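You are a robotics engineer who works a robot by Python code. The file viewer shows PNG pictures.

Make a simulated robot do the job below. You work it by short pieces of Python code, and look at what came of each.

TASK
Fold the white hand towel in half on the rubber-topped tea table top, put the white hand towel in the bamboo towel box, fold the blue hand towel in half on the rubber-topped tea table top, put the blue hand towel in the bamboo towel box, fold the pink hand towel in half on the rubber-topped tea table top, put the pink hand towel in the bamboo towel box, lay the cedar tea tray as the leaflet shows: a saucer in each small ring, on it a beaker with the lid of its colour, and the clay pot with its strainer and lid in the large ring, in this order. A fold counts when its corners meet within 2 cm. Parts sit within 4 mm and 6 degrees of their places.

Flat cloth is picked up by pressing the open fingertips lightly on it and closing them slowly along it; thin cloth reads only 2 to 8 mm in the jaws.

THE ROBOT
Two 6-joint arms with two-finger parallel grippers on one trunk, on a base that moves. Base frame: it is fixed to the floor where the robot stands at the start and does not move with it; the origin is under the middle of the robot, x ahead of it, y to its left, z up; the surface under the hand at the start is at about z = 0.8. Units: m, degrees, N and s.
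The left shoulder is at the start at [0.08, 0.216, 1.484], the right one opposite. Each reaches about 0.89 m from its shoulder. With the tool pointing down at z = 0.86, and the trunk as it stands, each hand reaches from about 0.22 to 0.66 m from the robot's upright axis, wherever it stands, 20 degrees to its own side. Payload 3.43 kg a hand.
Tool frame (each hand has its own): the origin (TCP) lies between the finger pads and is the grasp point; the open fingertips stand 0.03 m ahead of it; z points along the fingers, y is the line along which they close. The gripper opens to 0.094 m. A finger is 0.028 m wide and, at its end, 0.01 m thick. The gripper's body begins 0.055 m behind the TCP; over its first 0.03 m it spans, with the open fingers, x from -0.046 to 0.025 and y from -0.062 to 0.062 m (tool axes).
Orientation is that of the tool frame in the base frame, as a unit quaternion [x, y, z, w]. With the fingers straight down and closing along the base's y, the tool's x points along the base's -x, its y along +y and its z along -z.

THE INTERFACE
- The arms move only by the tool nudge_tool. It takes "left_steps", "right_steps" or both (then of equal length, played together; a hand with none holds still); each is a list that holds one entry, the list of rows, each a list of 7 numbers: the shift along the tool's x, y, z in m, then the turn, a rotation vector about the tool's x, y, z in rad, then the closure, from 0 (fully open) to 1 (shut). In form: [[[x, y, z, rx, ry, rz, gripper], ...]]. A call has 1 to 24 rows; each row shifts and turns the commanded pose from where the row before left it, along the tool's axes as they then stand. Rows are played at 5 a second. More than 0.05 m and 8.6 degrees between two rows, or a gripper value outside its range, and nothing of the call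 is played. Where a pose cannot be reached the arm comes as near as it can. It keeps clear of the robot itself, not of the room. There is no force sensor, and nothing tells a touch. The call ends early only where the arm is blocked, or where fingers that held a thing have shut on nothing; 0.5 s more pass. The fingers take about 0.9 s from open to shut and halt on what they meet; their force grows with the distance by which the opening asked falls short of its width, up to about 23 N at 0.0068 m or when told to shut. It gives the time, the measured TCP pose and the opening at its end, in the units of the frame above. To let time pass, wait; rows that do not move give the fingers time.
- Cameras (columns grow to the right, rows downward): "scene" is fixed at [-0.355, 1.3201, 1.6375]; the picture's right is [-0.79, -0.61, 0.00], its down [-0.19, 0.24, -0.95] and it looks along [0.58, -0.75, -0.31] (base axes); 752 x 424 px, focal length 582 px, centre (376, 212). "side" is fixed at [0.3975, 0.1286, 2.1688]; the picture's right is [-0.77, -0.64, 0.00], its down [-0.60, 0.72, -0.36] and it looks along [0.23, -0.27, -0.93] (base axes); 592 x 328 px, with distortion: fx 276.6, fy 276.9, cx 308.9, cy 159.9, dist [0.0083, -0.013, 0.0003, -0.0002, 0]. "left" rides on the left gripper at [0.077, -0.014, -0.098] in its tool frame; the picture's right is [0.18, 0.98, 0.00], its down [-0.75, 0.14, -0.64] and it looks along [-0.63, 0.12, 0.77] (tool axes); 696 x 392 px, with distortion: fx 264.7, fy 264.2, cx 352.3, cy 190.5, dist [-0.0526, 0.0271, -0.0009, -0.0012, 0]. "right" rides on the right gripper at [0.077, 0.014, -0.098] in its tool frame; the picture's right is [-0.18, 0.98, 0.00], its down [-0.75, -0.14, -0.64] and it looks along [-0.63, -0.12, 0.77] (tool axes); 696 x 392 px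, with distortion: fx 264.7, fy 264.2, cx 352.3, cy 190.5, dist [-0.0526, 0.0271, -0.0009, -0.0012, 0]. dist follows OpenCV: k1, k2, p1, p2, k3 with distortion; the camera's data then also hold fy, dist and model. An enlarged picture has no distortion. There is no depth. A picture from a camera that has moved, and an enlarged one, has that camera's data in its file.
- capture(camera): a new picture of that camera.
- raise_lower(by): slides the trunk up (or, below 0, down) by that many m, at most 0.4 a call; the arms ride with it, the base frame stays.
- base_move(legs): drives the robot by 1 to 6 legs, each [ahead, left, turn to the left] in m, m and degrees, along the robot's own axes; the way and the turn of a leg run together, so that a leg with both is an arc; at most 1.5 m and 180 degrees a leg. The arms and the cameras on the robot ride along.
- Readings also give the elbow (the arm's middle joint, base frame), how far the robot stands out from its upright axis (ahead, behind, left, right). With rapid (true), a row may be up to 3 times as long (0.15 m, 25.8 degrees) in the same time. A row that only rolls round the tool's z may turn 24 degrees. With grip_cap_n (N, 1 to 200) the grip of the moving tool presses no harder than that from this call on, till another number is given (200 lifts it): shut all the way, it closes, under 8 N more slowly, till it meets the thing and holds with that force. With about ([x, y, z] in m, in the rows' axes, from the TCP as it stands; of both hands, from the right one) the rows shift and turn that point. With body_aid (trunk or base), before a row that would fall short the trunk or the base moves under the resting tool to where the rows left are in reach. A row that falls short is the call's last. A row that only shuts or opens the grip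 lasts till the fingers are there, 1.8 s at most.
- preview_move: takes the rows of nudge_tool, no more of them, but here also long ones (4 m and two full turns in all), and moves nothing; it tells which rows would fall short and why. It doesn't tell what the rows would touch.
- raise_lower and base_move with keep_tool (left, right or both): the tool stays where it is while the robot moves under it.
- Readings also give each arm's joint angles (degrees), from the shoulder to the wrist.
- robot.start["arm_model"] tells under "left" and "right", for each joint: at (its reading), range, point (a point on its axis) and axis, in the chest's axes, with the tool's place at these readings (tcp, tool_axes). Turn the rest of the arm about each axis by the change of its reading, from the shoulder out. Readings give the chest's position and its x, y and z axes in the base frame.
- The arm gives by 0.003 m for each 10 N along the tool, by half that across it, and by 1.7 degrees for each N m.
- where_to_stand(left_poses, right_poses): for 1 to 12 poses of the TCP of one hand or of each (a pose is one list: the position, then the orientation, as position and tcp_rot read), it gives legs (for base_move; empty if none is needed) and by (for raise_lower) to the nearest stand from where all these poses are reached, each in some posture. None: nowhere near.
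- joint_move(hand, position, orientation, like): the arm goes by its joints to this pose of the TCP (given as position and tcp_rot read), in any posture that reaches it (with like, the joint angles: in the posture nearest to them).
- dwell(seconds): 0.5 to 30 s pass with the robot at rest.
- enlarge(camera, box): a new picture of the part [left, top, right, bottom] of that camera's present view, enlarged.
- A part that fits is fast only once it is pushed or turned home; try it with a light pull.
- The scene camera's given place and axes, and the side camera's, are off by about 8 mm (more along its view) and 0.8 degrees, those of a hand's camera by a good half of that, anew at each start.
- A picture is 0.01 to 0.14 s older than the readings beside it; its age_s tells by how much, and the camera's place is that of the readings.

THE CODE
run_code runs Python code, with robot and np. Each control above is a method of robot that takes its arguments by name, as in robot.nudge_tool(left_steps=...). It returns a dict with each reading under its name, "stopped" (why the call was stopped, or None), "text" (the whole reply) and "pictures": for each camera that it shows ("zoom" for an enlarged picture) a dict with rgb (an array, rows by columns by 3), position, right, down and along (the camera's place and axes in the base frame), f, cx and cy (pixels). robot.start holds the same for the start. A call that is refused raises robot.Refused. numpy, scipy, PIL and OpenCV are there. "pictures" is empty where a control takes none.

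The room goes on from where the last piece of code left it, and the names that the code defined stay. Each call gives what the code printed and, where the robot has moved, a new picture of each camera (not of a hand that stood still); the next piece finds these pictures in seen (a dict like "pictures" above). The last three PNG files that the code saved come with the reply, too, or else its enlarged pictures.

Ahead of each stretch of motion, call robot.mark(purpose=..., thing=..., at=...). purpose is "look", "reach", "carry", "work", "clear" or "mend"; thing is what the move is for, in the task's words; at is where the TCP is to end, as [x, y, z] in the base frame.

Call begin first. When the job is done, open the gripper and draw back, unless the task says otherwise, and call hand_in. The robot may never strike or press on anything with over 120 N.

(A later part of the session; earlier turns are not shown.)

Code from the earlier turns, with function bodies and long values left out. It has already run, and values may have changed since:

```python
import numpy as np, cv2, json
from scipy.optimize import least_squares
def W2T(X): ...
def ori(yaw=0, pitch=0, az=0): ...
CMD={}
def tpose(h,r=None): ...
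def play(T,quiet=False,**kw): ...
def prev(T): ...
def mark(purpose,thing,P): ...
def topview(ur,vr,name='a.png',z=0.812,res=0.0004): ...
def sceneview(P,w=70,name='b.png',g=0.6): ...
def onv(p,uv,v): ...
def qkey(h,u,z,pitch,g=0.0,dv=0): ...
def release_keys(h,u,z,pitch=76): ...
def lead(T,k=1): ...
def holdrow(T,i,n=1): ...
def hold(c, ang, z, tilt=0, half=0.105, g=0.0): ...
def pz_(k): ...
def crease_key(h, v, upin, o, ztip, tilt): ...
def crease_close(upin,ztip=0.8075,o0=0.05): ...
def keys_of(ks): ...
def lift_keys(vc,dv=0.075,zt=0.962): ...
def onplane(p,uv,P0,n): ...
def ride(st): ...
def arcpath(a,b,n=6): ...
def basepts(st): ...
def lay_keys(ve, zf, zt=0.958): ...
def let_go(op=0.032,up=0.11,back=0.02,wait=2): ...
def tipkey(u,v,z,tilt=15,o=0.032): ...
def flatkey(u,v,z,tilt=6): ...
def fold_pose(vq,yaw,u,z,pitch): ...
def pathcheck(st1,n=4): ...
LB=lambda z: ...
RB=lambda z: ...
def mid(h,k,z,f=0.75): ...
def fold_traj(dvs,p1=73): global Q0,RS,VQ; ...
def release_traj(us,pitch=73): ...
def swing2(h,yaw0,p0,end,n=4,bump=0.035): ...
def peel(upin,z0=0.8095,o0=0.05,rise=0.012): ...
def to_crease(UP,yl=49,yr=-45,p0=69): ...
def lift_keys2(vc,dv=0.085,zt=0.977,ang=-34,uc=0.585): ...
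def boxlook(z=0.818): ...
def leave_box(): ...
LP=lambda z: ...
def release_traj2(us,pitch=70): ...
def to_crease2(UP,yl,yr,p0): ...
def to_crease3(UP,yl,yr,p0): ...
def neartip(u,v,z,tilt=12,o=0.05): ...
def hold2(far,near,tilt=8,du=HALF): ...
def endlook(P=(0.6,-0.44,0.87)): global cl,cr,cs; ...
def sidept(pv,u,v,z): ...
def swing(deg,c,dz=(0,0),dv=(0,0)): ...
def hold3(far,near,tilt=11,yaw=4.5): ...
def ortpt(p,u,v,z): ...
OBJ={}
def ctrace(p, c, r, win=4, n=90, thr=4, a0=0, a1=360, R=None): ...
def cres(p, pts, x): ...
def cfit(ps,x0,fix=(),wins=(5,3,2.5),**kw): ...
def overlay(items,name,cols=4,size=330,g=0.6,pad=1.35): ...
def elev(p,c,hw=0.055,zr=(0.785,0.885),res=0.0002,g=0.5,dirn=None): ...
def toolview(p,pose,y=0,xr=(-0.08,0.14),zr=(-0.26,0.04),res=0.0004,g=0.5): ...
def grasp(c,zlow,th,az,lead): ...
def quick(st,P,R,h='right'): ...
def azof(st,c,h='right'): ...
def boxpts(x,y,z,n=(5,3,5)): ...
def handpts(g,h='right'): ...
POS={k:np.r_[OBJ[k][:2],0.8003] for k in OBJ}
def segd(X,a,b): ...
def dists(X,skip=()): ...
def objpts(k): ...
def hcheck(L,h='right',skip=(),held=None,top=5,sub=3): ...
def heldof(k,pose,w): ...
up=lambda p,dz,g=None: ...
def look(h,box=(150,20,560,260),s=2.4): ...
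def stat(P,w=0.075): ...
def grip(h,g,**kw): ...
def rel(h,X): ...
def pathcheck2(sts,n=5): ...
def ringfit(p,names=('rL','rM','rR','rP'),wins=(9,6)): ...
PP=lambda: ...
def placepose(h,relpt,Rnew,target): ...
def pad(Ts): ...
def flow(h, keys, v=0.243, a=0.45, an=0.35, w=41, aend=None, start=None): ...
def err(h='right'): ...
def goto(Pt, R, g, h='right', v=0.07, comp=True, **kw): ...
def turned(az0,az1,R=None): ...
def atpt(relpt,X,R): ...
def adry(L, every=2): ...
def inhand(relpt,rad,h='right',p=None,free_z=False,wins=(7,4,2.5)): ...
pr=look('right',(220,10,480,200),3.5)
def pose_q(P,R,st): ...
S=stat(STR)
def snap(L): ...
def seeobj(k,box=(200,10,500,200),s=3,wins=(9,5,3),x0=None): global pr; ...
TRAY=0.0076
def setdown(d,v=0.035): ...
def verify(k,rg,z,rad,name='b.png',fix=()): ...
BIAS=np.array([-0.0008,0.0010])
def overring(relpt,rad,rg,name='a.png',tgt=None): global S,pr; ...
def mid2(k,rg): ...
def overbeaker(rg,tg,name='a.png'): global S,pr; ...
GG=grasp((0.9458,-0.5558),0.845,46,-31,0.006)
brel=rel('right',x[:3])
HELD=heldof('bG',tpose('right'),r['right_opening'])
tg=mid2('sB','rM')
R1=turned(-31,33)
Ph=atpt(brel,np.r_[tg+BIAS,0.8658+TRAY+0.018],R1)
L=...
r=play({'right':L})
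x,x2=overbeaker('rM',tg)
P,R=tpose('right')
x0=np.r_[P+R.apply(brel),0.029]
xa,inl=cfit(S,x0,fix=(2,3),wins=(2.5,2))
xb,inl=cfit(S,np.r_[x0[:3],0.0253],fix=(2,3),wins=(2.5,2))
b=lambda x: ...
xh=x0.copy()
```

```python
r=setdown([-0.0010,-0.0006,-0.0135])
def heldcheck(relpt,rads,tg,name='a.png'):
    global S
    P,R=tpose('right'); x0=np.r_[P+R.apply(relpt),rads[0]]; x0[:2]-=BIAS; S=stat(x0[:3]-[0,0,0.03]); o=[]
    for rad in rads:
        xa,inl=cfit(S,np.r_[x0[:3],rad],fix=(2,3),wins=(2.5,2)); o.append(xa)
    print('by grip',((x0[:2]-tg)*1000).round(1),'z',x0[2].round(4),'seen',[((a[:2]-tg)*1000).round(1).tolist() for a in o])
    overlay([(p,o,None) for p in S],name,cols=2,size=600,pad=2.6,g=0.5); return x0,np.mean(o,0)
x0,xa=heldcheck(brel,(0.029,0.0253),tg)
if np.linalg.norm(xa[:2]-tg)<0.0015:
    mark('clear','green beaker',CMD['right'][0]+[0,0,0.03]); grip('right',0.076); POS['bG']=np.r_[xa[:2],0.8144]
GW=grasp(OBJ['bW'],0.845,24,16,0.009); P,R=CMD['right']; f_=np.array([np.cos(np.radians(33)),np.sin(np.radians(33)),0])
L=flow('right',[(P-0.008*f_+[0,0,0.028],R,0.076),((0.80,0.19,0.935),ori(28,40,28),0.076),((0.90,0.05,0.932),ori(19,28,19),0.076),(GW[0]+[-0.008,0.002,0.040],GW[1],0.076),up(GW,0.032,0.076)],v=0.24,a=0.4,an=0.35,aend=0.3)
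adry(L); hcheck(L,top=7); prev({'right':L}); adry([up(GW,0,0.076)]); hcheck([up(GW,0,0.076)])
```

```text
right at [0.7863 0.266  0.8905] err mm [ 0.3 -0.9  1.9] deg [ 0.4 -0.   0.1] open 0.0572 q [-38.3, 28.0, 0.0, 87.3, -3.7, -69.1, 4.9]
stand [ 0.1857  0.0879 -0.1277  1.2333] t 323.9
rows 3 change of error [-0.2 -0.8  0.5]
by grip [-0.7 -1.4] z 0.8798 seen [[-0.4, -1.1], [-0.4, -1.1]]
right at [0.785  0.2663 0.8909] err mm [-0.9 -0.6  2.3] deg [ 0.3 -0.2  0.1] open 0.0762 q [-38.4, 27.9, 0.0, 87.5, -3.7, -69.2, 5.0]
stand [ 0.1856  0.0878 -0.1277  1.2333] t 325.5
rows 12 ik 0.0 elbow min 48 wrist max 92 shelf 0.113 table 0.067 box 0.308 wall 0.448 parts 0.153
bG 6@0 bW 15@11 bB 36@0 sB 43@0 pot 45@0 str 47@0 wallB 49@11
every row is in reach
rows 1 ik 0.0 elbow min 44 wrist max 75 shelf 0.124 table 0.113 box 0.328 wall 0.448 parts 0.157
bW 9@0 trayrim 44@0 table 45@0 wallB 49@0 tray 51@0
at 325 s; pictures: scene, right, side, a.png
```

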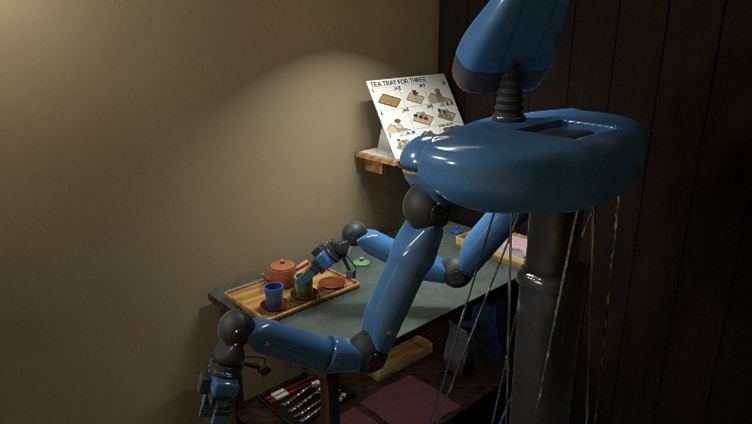

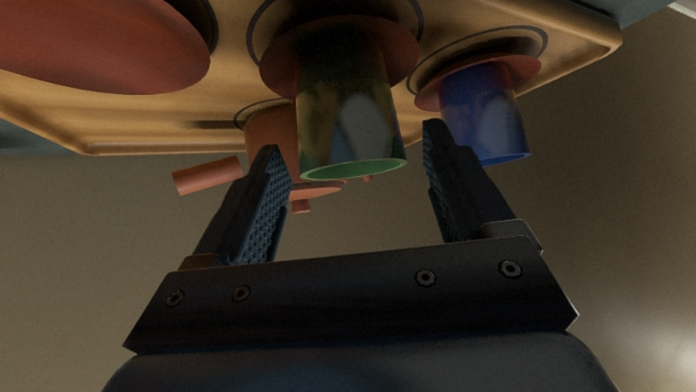

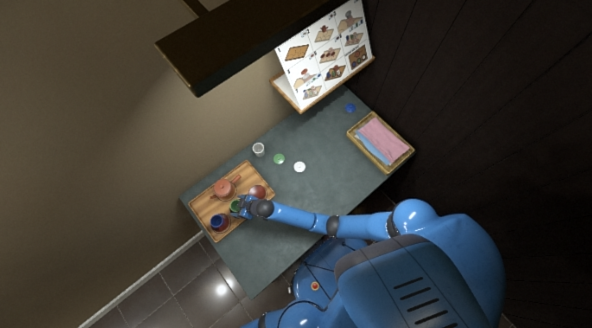

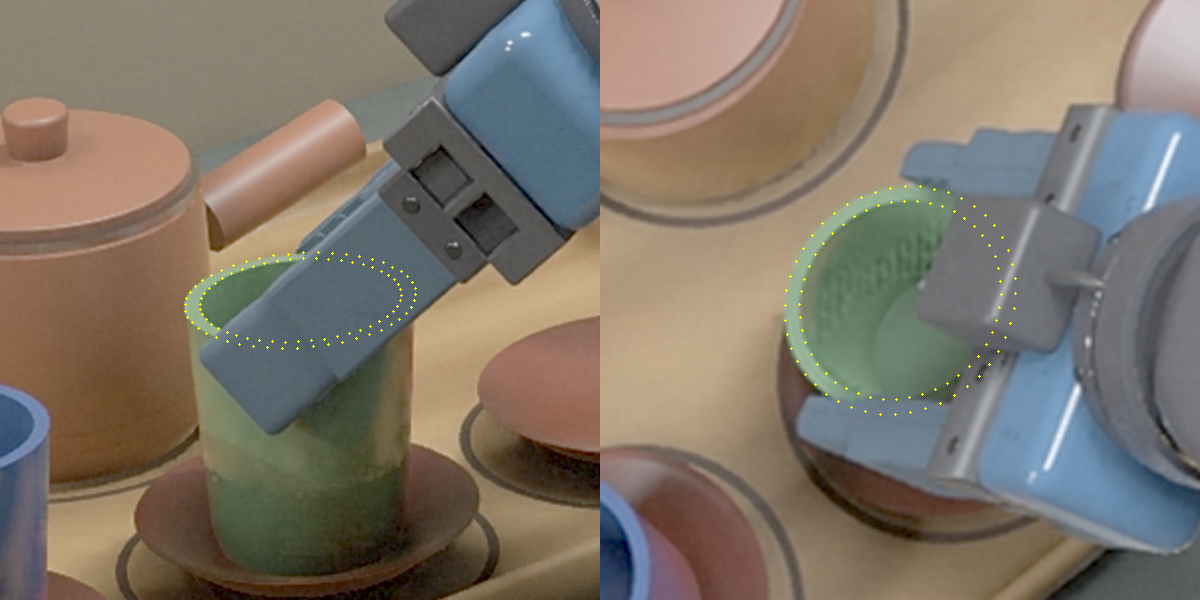

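```python
L=flow('right',[(P-0.008*f_+[0,0,0.036],R,0.076),((0.80,0.19,0.94),ori(28,40,28),0.076),((0.90,0.05,0.934),ori(19,28,19),0.076),(GW[0]+[-0.008,0.002,0.040],GW[1],0.076),up(GW,0.032,0.076)],v=0.24,a=0.4,an=0.35,aend=0.3)
hcheck(L[2:],top=3)
mark('reach','white beaker',GW[0])
r=play({'right':L})
xv=verify('bG','rM',0.8795,0.0291); POS['bG']=np.r_[xv[:2],xv[2]-0.0651]
x=seeobj('bW')
if np.linalg.norm(x[:2]-OBJ['bW'][:2])<0.003:
    GW=grasp(x[:2],0.845,24,16,0.009)
    r=goto(*GW,0.076)
    if np.linalg.norm(tpose('right')[0]-GW[0])<0.003: r=grip('right',0.0,grip_cap_n=16)
    x=seeobj('bW',box=(200,20,500,220),x0=x,wins=(6,4,3)); brel=rel('right',x[:3]); POS['bW'][:2]=x[:2]; HELD=heldof('bW',tpose('right'),r['right_opening'])
    overlay([(pr,[x],None)],'a.png',cols=1,size=500,pad=1.6,g=0.5)
    tg=mid2('sC','rR')
    P,R=CMD['right']; R1=turned(16,28); Ph=atpt(brel,np.r_[tg+BIAS,0.8654+TRAY+0.018],R1)
    L=flow('right',[(P+[-0.001,0,0.024],R,0),((0.905,0.045,0.926),turned(16,19),0),((0.83,0.115,0.928),turned(16,25),0),(Ph+[0.004,-0.008,0.014],R1,0),(Ph,R1,0)],v=0.22,a=0.35,an=0.3,aend=0.25)
    adry(L); hcheck(L,held=HELD,top=8); prev({'right':L}); hcheck([(Ph-[0,0,0.012],R1,0.076)],skip=('bW',))
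```

```text
bW 15@10 bG 21@1 wallB 49@10
right at [0.9708 0.0165 0.9118] err mm [ 1.  -0.2  1.7] deg [0.1 0.1 0.5] open 0.0762 q [-11.0, 55.7, 0.0, 48.1, 2.4, -80.0, -5.5]
stand [ 0.1858  0.0878 -0.1333  1.2333] t 328.5
bG lies at [0.802  0.2756 0.8794 0.0291] off ring [-0.6 -0.5] [81, 90]
bW [0.9777 0.0203 0.8654 0.0292] [-0.1  1.2] 67
right at [0.9693 0.0187 0.8783] err mm [0.7 0.6 1.9] deg [ 0.1 -0.   0.5] open 0.0762 q [-11.3, 54.6, 0.0, 44.3, 2.3, -75.0, -5.5]
stand [ 0.1858  0.0878 -0.1277  1.2333] t 329.5
right at [0.969  0.0185 0.8787] err mm [0.4 0.3 2.3] deg [-0.1 -0.1 -0. ] open 0.0568 q [-11.4, 54.4, 0.0, 44.7, 1.9, -75.2, -4.8]
stand [ 0.1858  0.0877 -0.1333  1.2333] t 330.7
bW [0.9779 0.0206 0.8654 0.0292] [0.2 0.3] 69
rows 11 ik 0.0 elbow min 46 wrist max 101 shelf 0.119 table 0.088 box 0.311 wall 0.448 parts 0.163
load:sC 4@10 load:trayrim 26@10 load:sB 36@10 bG 38@10 load:lG 46@4 sC 49@10 load:wallB 50@0 load:bG 50@10
every row is in reach
bG 30@0 sC 37@0 trayrim 44@0 sB 49@0 tray 52@0
at 331 s; pictures: scene, right, side, b.png, a.png
```

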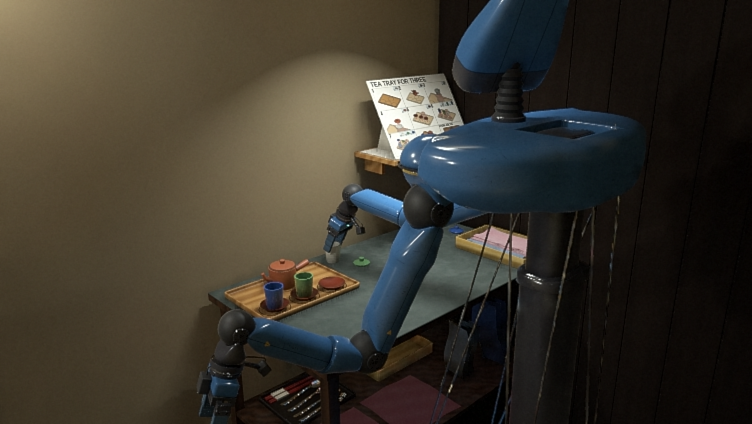

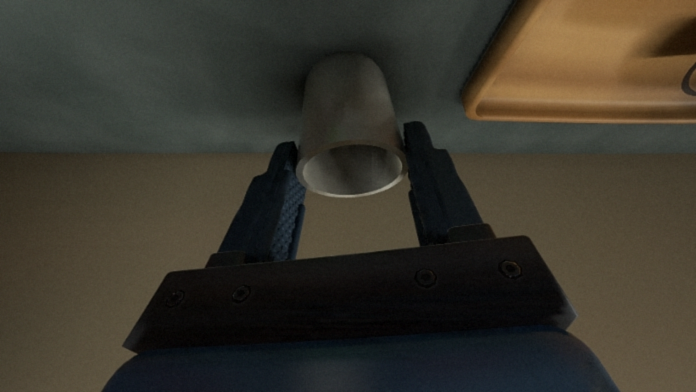

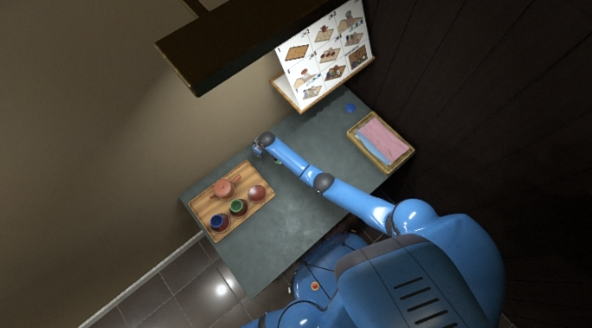

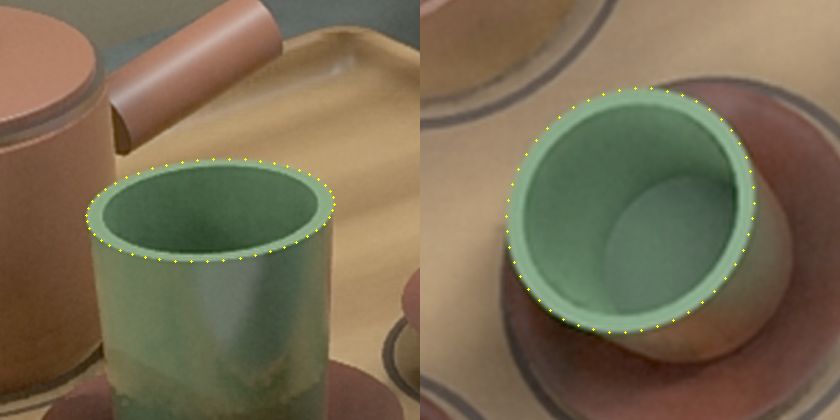

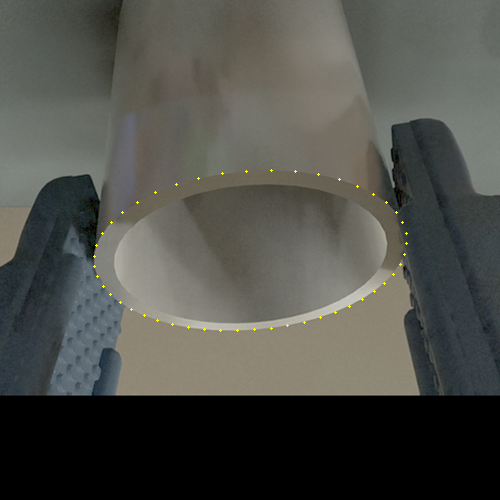

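```python
mark('carry','white beaker',Ph-[0,0,0.012])
r=play({'right':L})
x,x2=overbeaker('rR',tg)
P,R=tpose('right'); print('by grip',(((P+R.apply(brel))[:2]-BIAS-tg)*1000).round(1))
```

```text
right at [0.7928 0.1635 0.9063] err mm [-0.5  0.3  2. ] deg [0.  0.3 0.1] open 0.0568 q [-29.1, 33.9, 0.0, 88.8, -0.2, -99.0, 0.9]
stand [ 0.1858  0.0877 -0.1277  1.2333] t 333.4
in hand [0.8011 0.1675 0.8929 0.0291] [ 0.1 -0.   0. ] 81
scene off [-0.5 -0.5] [46] hand cam off [-0.4  0.3]
by grip [-0.5  0.3]
at 333 s; pictures: scene, right, side, a.png
```

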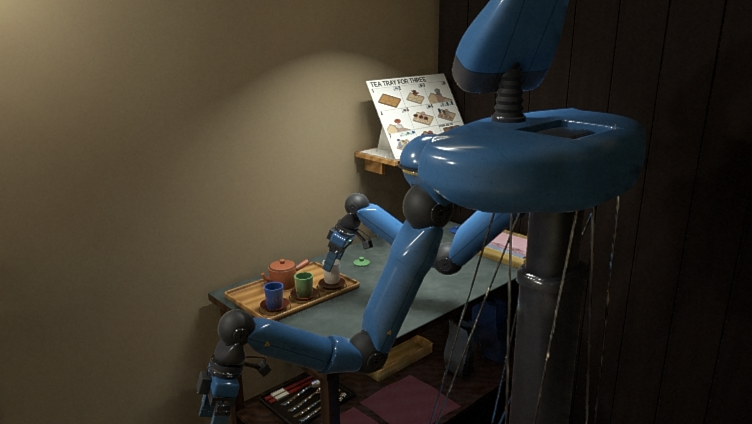

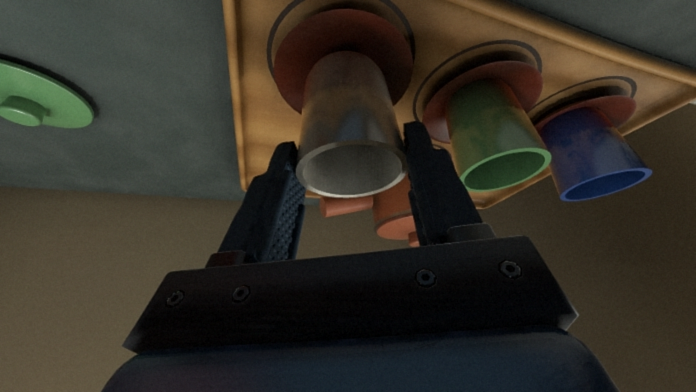

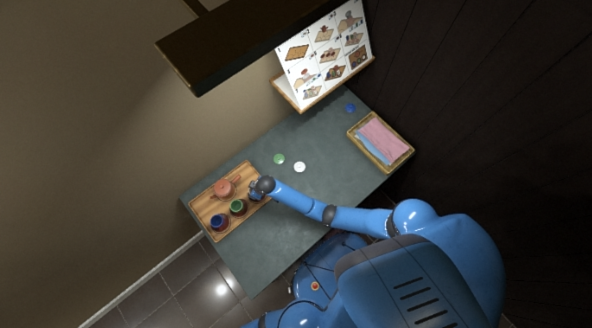

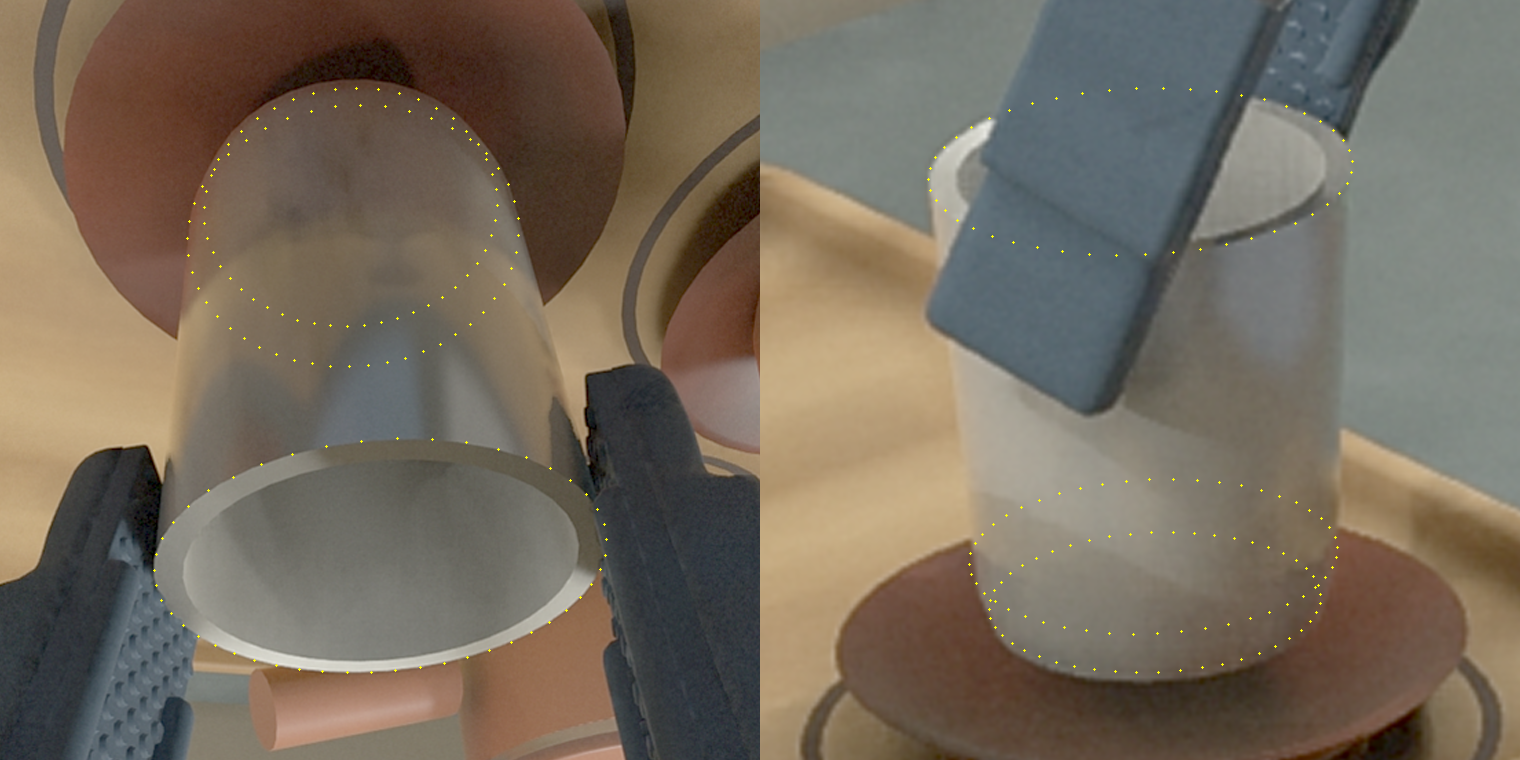

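```python
r=setdown([0.0006,0.0001,0.8795-x[2]-0.0004])
x0,xa=heldcheck(brel,(0.029,0.0253),tg)
if np.linalg.norm(x0[:2]-tg)<0.0018:
    mark('clear','white beaker',CMD['right'][0]+[0,0,0.03]); grip('right',0.076); POS['bW']=np.r_[x0[:2],0.8144]
GLb=grasp(OBJ['lB'],0.8141,26,-30,0.006); P,R=CMD['right']
L=flow('right',[(P+[-0.002,-0.001,0.034],R,0.076),((0.795,0.07,0.933),ori(20,25,20),0.068),((0.81,-0.18,0.92),ori(-3,26,-3),0.05),((0.84,-0.43,0.893),ori(-23,26,-23),0.036),(GLb[0]+[-0.002,0.012,0.028],GLb[1],0.036),up(GLb,0.018,0.036)],v=0.2475,a=0.45,an=0.4,aend=0.35)
adry(L); hcheck(L,top=7); prev({'right':L}); adry([up(GLb,0,0.036)]); hcheck([up(GLb,0,0.036)]); hcheck(L[2:],top=3)
```

```text
right at [0.794  0.1631 0.8927] err mm [ 0.1 -0.2  2.2] deg [0.  0.3 0.1] open 0.0568 q [-29.0, 33.1, 0.0, 87.6, -0.2, -96.9, 0.8]
stand [ 0.1857  0.0878 -0.1277  1.2333] t 334.3
rows 3 change of error [ 0.6 -0.5  0.2]
by grip [ 0.7 -0.1] z 0.8793 seen [[0.4, -0.5], [0.1, -0.6]]
right at [0.7944 0.1634 0.8923] err mm [0.5 0.  1.8] deg [0.  0.3 0.1] open 0.0756 q [-29.0, 33.1, 0.0, 87.5, -0.2, -96.8, 0.8]
stand [ 0.1858  0.0878 -0.1277  1.2333] t 335.1
rows 21 ik 0.0 elbow min 46 wrist max 107 shelf 0.056 table 0.059 box 0.052 wall 0.053 parts 0.157
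bW 7@1 lB 13@20 bG 30@0 table 32@20 wallR 39@20 box 40@20 sC 40@0
every row is in reach
rows 1 ik 0.0 elbow min 43 wrist max 69 shelf 0.079 table 0.079 box 0.034 wall 0.053 parts 0.165
lB 4@0 table 14@0 box 22@0 wallR 39@0 bracket 121@0
lB 13@18 bW 16@1 table 32@18
at 335 s; pictures: scene, right, side, a.png
```

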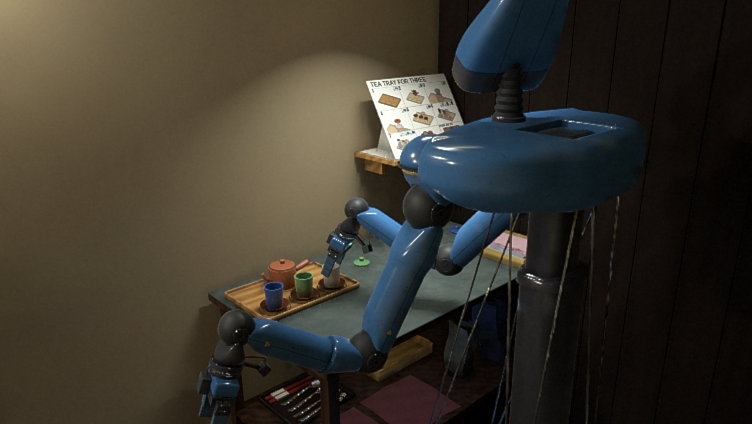

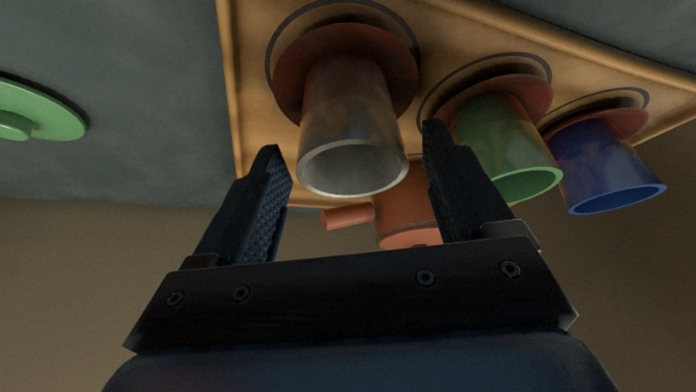

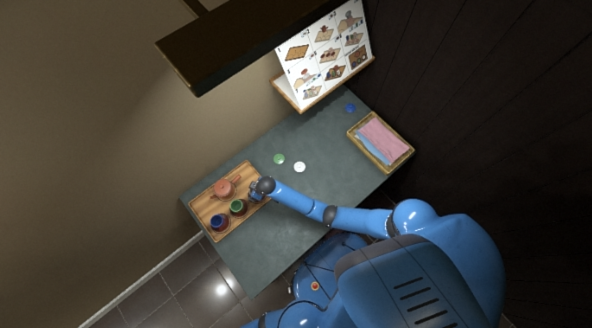

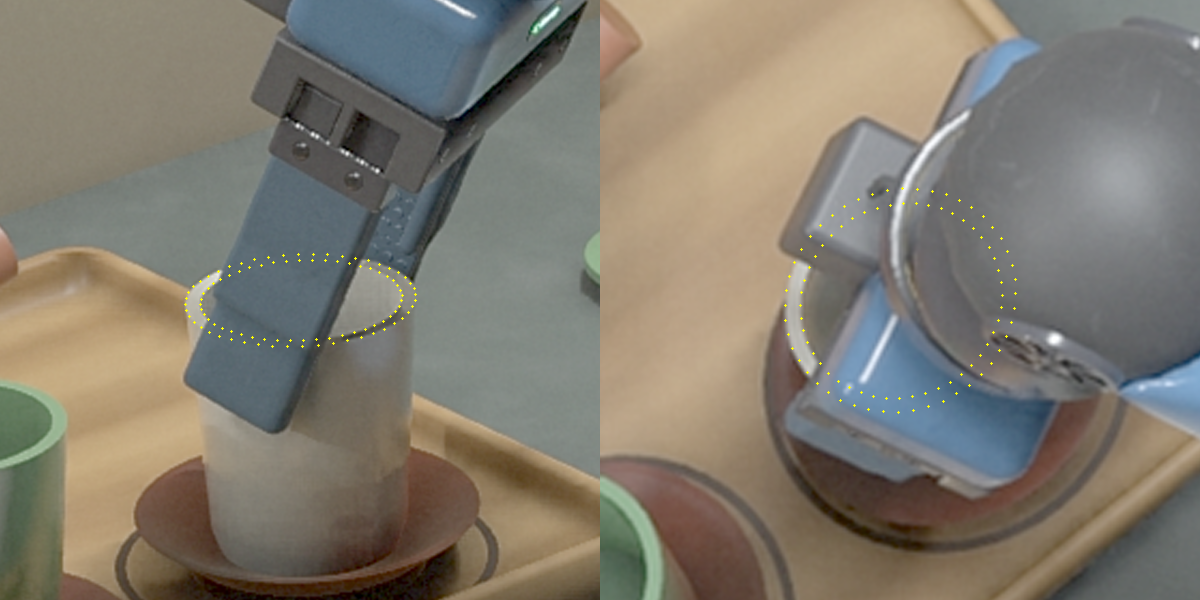

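```python
mark('reach','blue lid',GLb[0])
r=play({'right':snap(L)})
xv=verify('bW','rR',0.8795,0.0291); POS['bW']=np.r_[xv[:2],xv[2]-0.0651]
def seelid(c,z=0.8003,name='a.png',wins=(8,5,3),held=False):
    # the lower edge of the disc on the side facing the camera, and the upper edge on the far side
    global pr
    pr=look('right',(240,20,460,200),4); o=W2T(pr['position']); a=np.degrees(np.arctan2(o[1]-c[1],o[0]-c[0])); x=np.array([c[0],c[1]])
    parts=[(z+0.0050,a-62,a+62),(z+0.0079,a+85,a+125),(z+0.0079,a-125,a-85)]
    for w in wins:
        E=[ctrace(pr,(x[0],x[1],zz),0.0295,w,n=30,a0=a0,a1=a1) for zz,a0,a1 in parts]
        x=least_squares(lambda y:np.concatenate([cres(pr,e,np.r_[y,p[0],0.0295]) for p,e in zip(parts,E) if len(e)]),x,loss='cauchy',f_scale=0.6,x_scale=0.001,diff_step=1e-5).x
    n=[int((abs(cres(pr,e,np.r_[x,p[0],0.0295]))<1.2).sum()) if len(e) else 0 for p,e in zip(parts,E)]
    print('lid',x.round(4),((x-c[:2])*1000).round(1),n)
    overlay([(pr,[np.r_[x,z+0.005,0.0295],np.r_[x,z+0.0079,0.0295],np.r_[x,z+0.0234,0.0087]],None)],name,cols=1,size=700,pad=1.4,g=0.45); return x
x=seelid(OBJ['lB'][:2])
```

```text
right at [ 0.8592 -0.5349  0.8666] err mm [ 1.8 -0.3  1.4] deg [ 0.2 -0.2  0.4] open 0.0358 q [35.0, 52.6, 0.0, 45.4, 2.8, -72.1, -5.6]
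stand [ 0.1857  0.0877 -0.1277  1.2333] t 339.8
bW lies at [0.8021 0.1661 0.8795 0.0292] off ring [-0.8  0. ] [90, 90]
lid [ 0.8639 -0.5372] [0.8 0.6] [30, 18, 26]
at 340 s; pictures: scene, right, side, b.png, a.png
```

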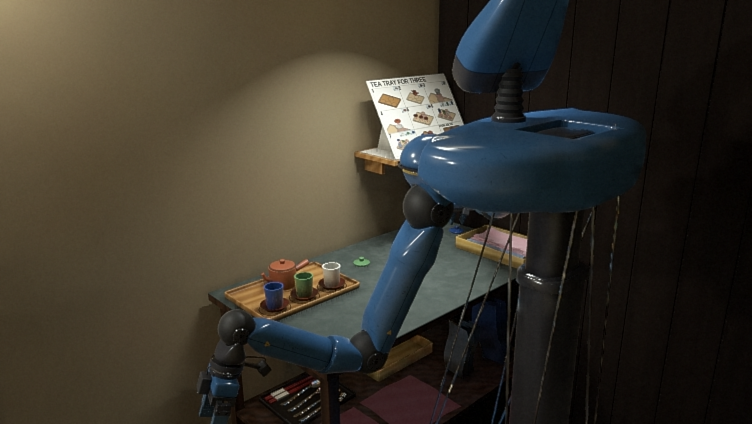

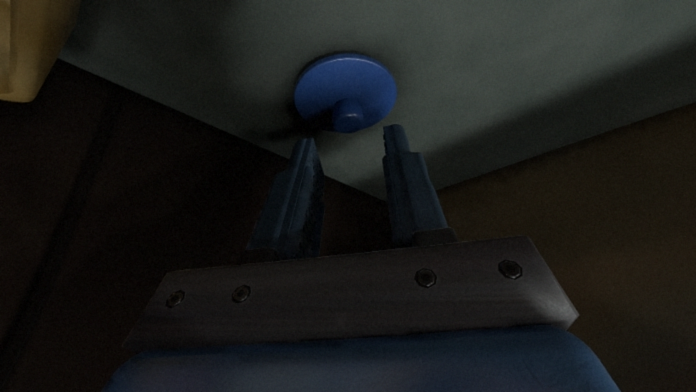

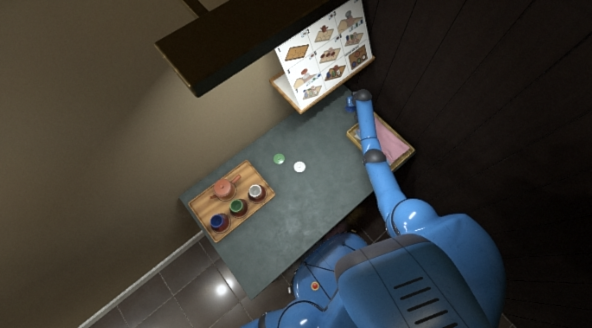

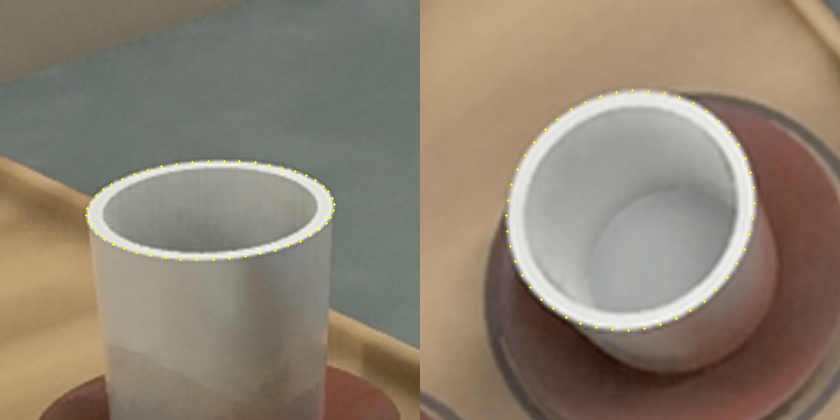

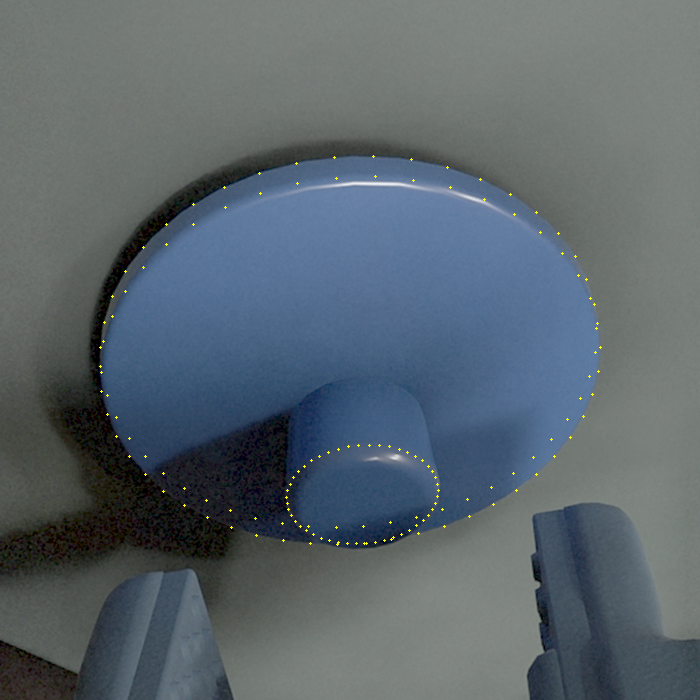

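```python
def picklid(k,x,th,az):
    global lrel,HELD
    G=grasp(x[:2],0.8140,th,az,0.006)
    r=goto(*G,0.036)
    if np.linalg.norm(tpose('right')[0]-G[0])<0.003: r=grip('right',0.0,grip_cap_n=16)
    x=seelid(x); lrel=rel('right',np.r_[x,0.8003]); POS[k][:2]=x; HELD=heldof(k,tpose('right'),r['right_opening']); return x
x=picklid('lB',x,26,-30)
tg=POS['bB'][:2]
P,R=CMD['right']; R1=turned(-30,43); Ph=atpt(lrel,np.r_[tg+BIAS,0.8795+0.007],R1)
L=flow('right',[(P+[0,0.002,0.018],R,0),((0.845,-0.43,0.895),turned(-30,-23),0),((0.80,-0.15,0.93),turned(-30,0),0),((0.775,0.14,0.958),turned(-30,26),0),((0.785,0.32,0.958),turned(-30,40),0),(Ph+[0,-0.006,0.010],R1,0),(Ph,R1,0)],v=0.2475,a=0.6,an=0.5,aend=0.4)
adry(L); hcheck(L,held=HELD,top=8); prev({'right':L}); print(Ph)
```

```text
right at [ 0.8585 -0.5336  0.8473] err mm [ 2.1 -0.   1.6] deg [ 0.2 -0.2  0.4] open 0.0358 q [35.0, 52.2, 0.0, 42.8, 2.8, -69.0, -5.8]
stand [ 0.1857  0.0876 -0.1277  1.2333] t 340.8
right at [ 0.8585 -0.5332  0.8475] err mm [2.1 0.4 1.8] deg [ 0.2 -0.3  0.4] open 0.0164 q [34.9, 52.1, 0.0, 43.1, 2.8, -69.1, -5.7]
stand [ 0.1857  0.0876 -0.1333  1.2333] t 341.9
lid [ 0.8639 -0.5365] [-0.   0.7] [30, 28, 13]
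rows 24 ik 0.0 elbow min 44 wrist max 110 shelf 0.055 table 0.057 box 0.036 wall 0.054 parts 0.168
load:bB 7@23 table 16@0 bB 21@23 box 24@0 load:bG 31@20 load:bW 31@16 wallR 40@0 bG 45@20
every row is in reach
[0.7974 0.3824 0.9337]
at 342 s; pictures: scene, right, side, a.png
```

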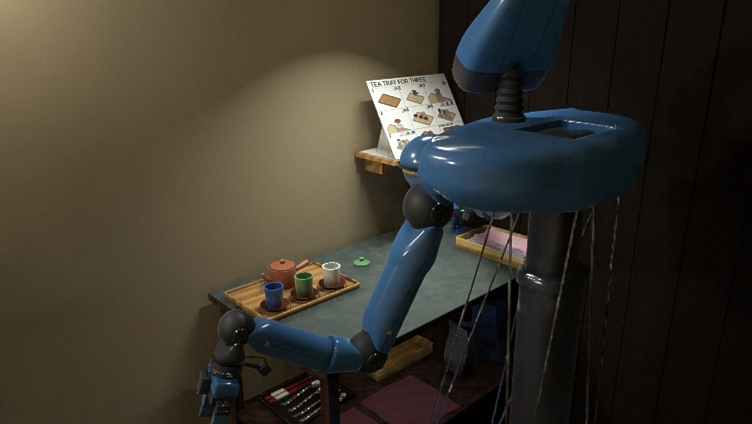

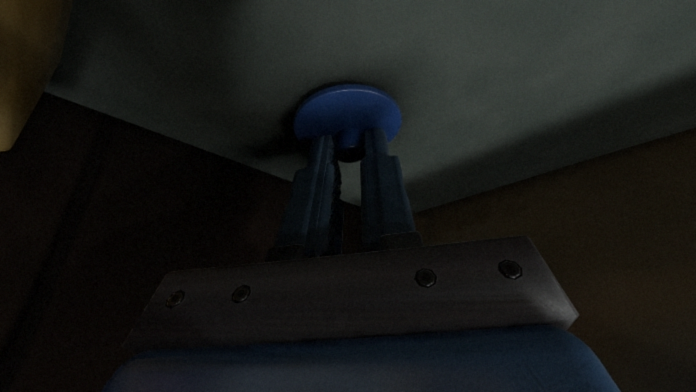

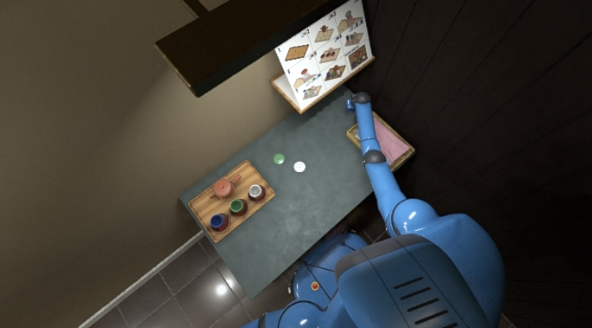

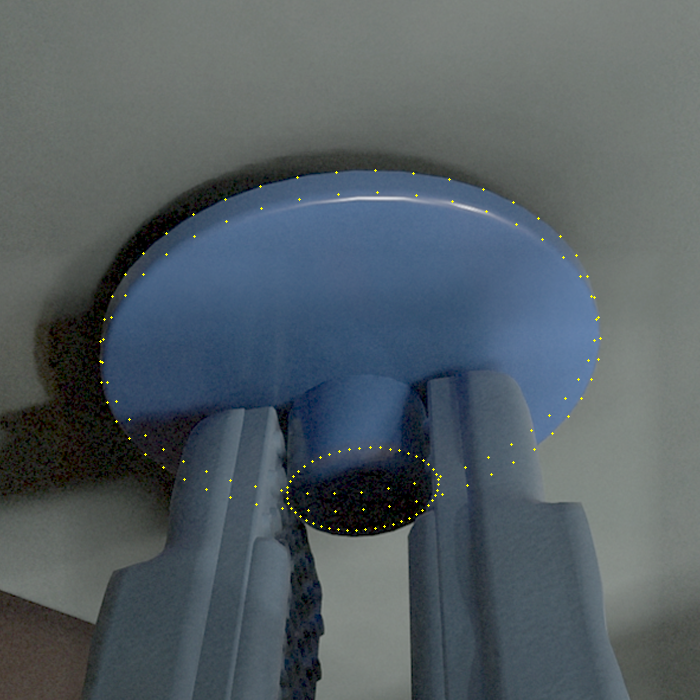

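```python
mark('carry','blue lid',Ph-[0,0,0.012])
r=play({'right':L})
def overlid(bk,name='a.png'):
    global S
    P,R=tpose('right'); X=P+R.apply(lrel); tg=POS[bk][:2]; zb=POS[bk][2]+0.0651
    x=seelid(X[:2],X[2],name='c.png'); o=W2T(pr['position']); a=np.degrees(np.arctan2(o[1]-X[1],o[0]-X[0]))
    xb,inl=cfit([pr],np.r_[tg+BIAS,zb,0.0291],fix=(2,3),wins=(6,4,2.5),a0=a-85,a1=a+85)
    S=stat(X); xs,i2=cfit(S[:1],np.r_[x-BIAS,X[2]+0.0079,0.0295],fix=(2,3),wins=(2.5,2))
    print('plug bottom over rim %.1f'%((X[2]-zb)*1000),'lid - beaker: hand cam',((x-xb[:2])*1000).round(1),len(inl[0]),'by bias',((x-BIAS-tg)*1000).round(1),'scene',((xs[:2]-tg)*1000).round(1),len(i2[0]))
    overlay([(pr,[np.r_[x,X[2]+0.005,0.0295],xb],None),(S[0],[xs,np.r_[tg,zb,0.0291],np.r_[tg,zb,0.0253]],None)],name,cols=2,size=720,pad=1.4,g=0.5)
    return X,x,xb,xs
X,x,xb,xs=overlid('bB')
```

```text
right at [0.7959 0.3833 0.9357] err mm [-1.6  0.9  2. ] deg [0.  0.1 0.2] open 0.0162 q [-44.2, 59.1, 0.0, 45.1, -0.4, -78.1, 0.8]
stand [ 0.1858  0.0878 -0.1277  1.2333] t 347.1
lid [0.8009 0.3874] [0.3 0.3] [28, 29, 0]
plug bottom over rim 9.0 lid - beaker: hand cam [-1.5  0.9] 77 by bias [-1.3  1.2] scene [-1.5  0.5] 50
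at 347 s; pictures: scene, right, side, c.png, a.png
```

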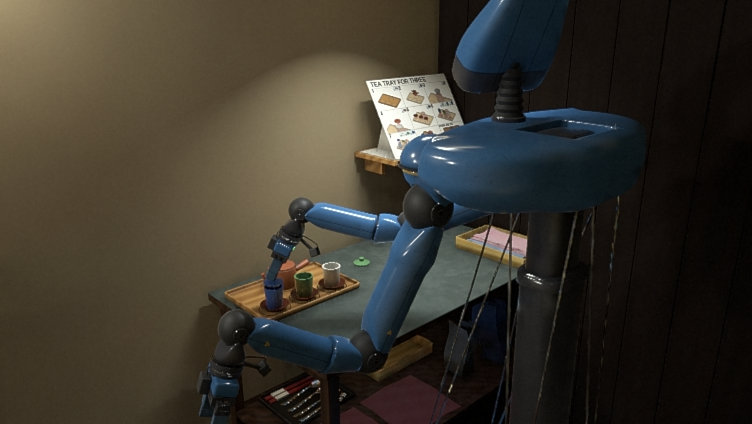

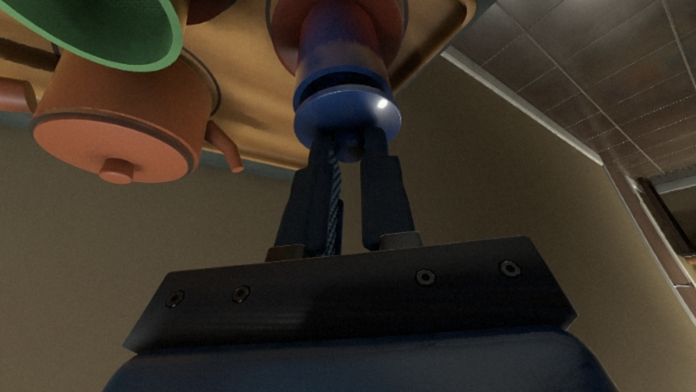

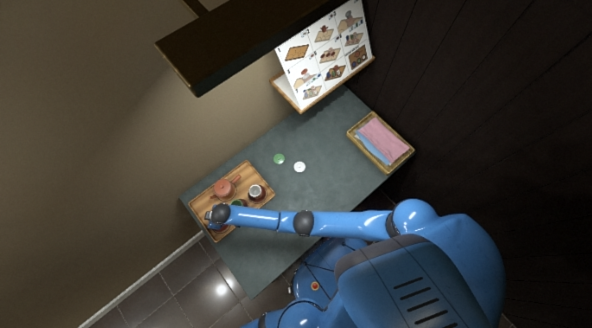

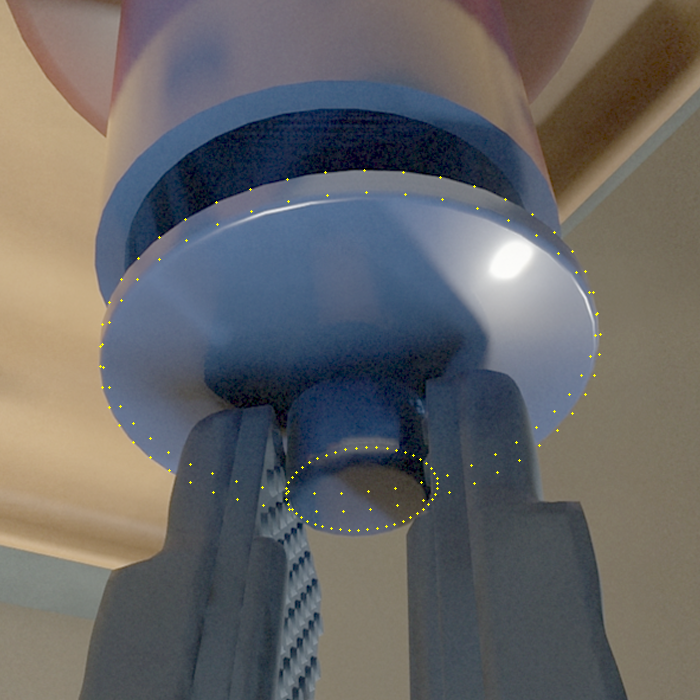

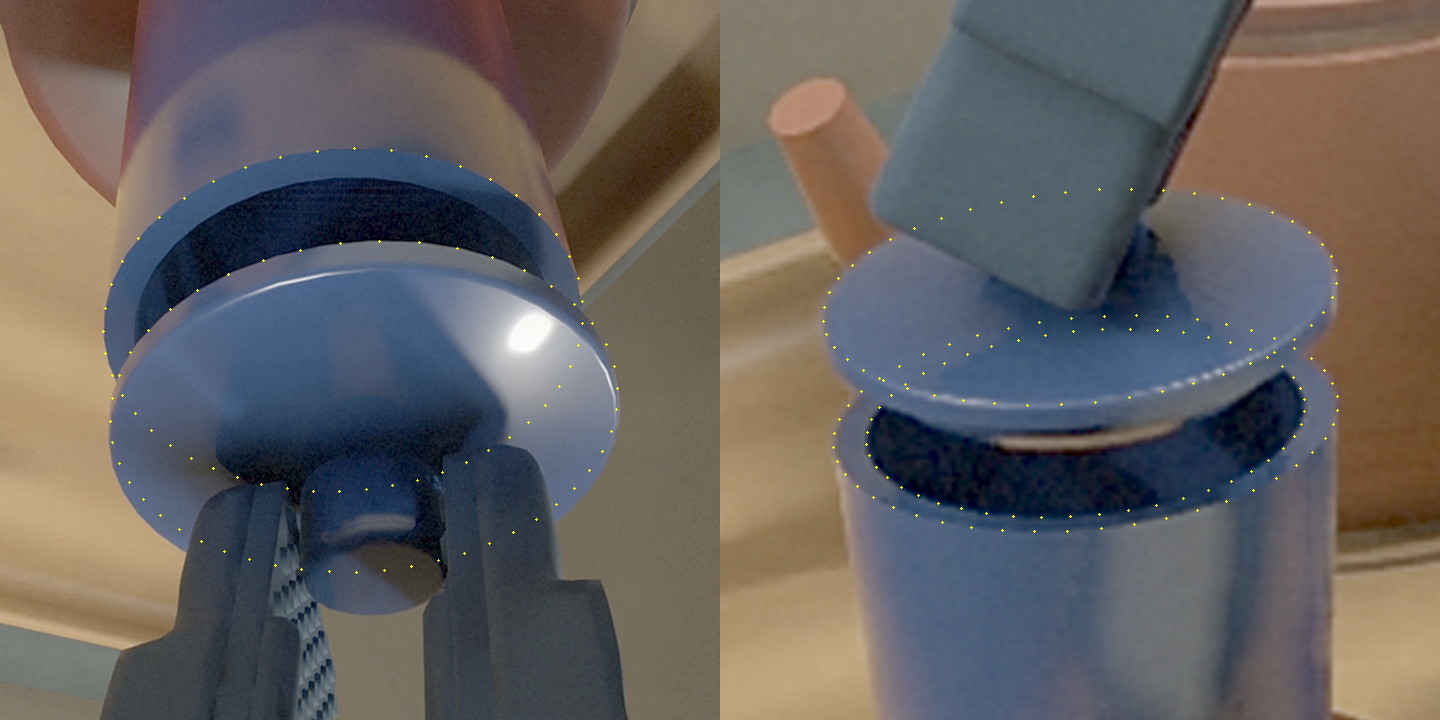

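```python
r=setdown([0.00145,-0.0008,-0.0144],v=0.03)
X,x,xb,xs=overlid('bB')
```

```text
right at [0.798  0.3818 0.9217] err mm [-0.9  0.2  2.4] deg [0.  0.1 0.2] open 0.0162 q [-43.9, 58.7, 0.0, 43.2, -0.3, -75.9, 0.6]
stand [ 0.1857  0.0879 -0.1277  1.2333] t 348.2
rows 4 change of error [ 0.6 -0.7  0.4]
lid [0.803  0.3859] [0.2 0.2] [21, 30, 0]
plug bottom over rim -5.0 lid - beaker: hand cam [0.3 0.3] 47 by bias [ 0.7 -0.3] scene [ 0.7 -0.7] 52
at 348 s; pictures: scene, right, side, c.png, a.png
```

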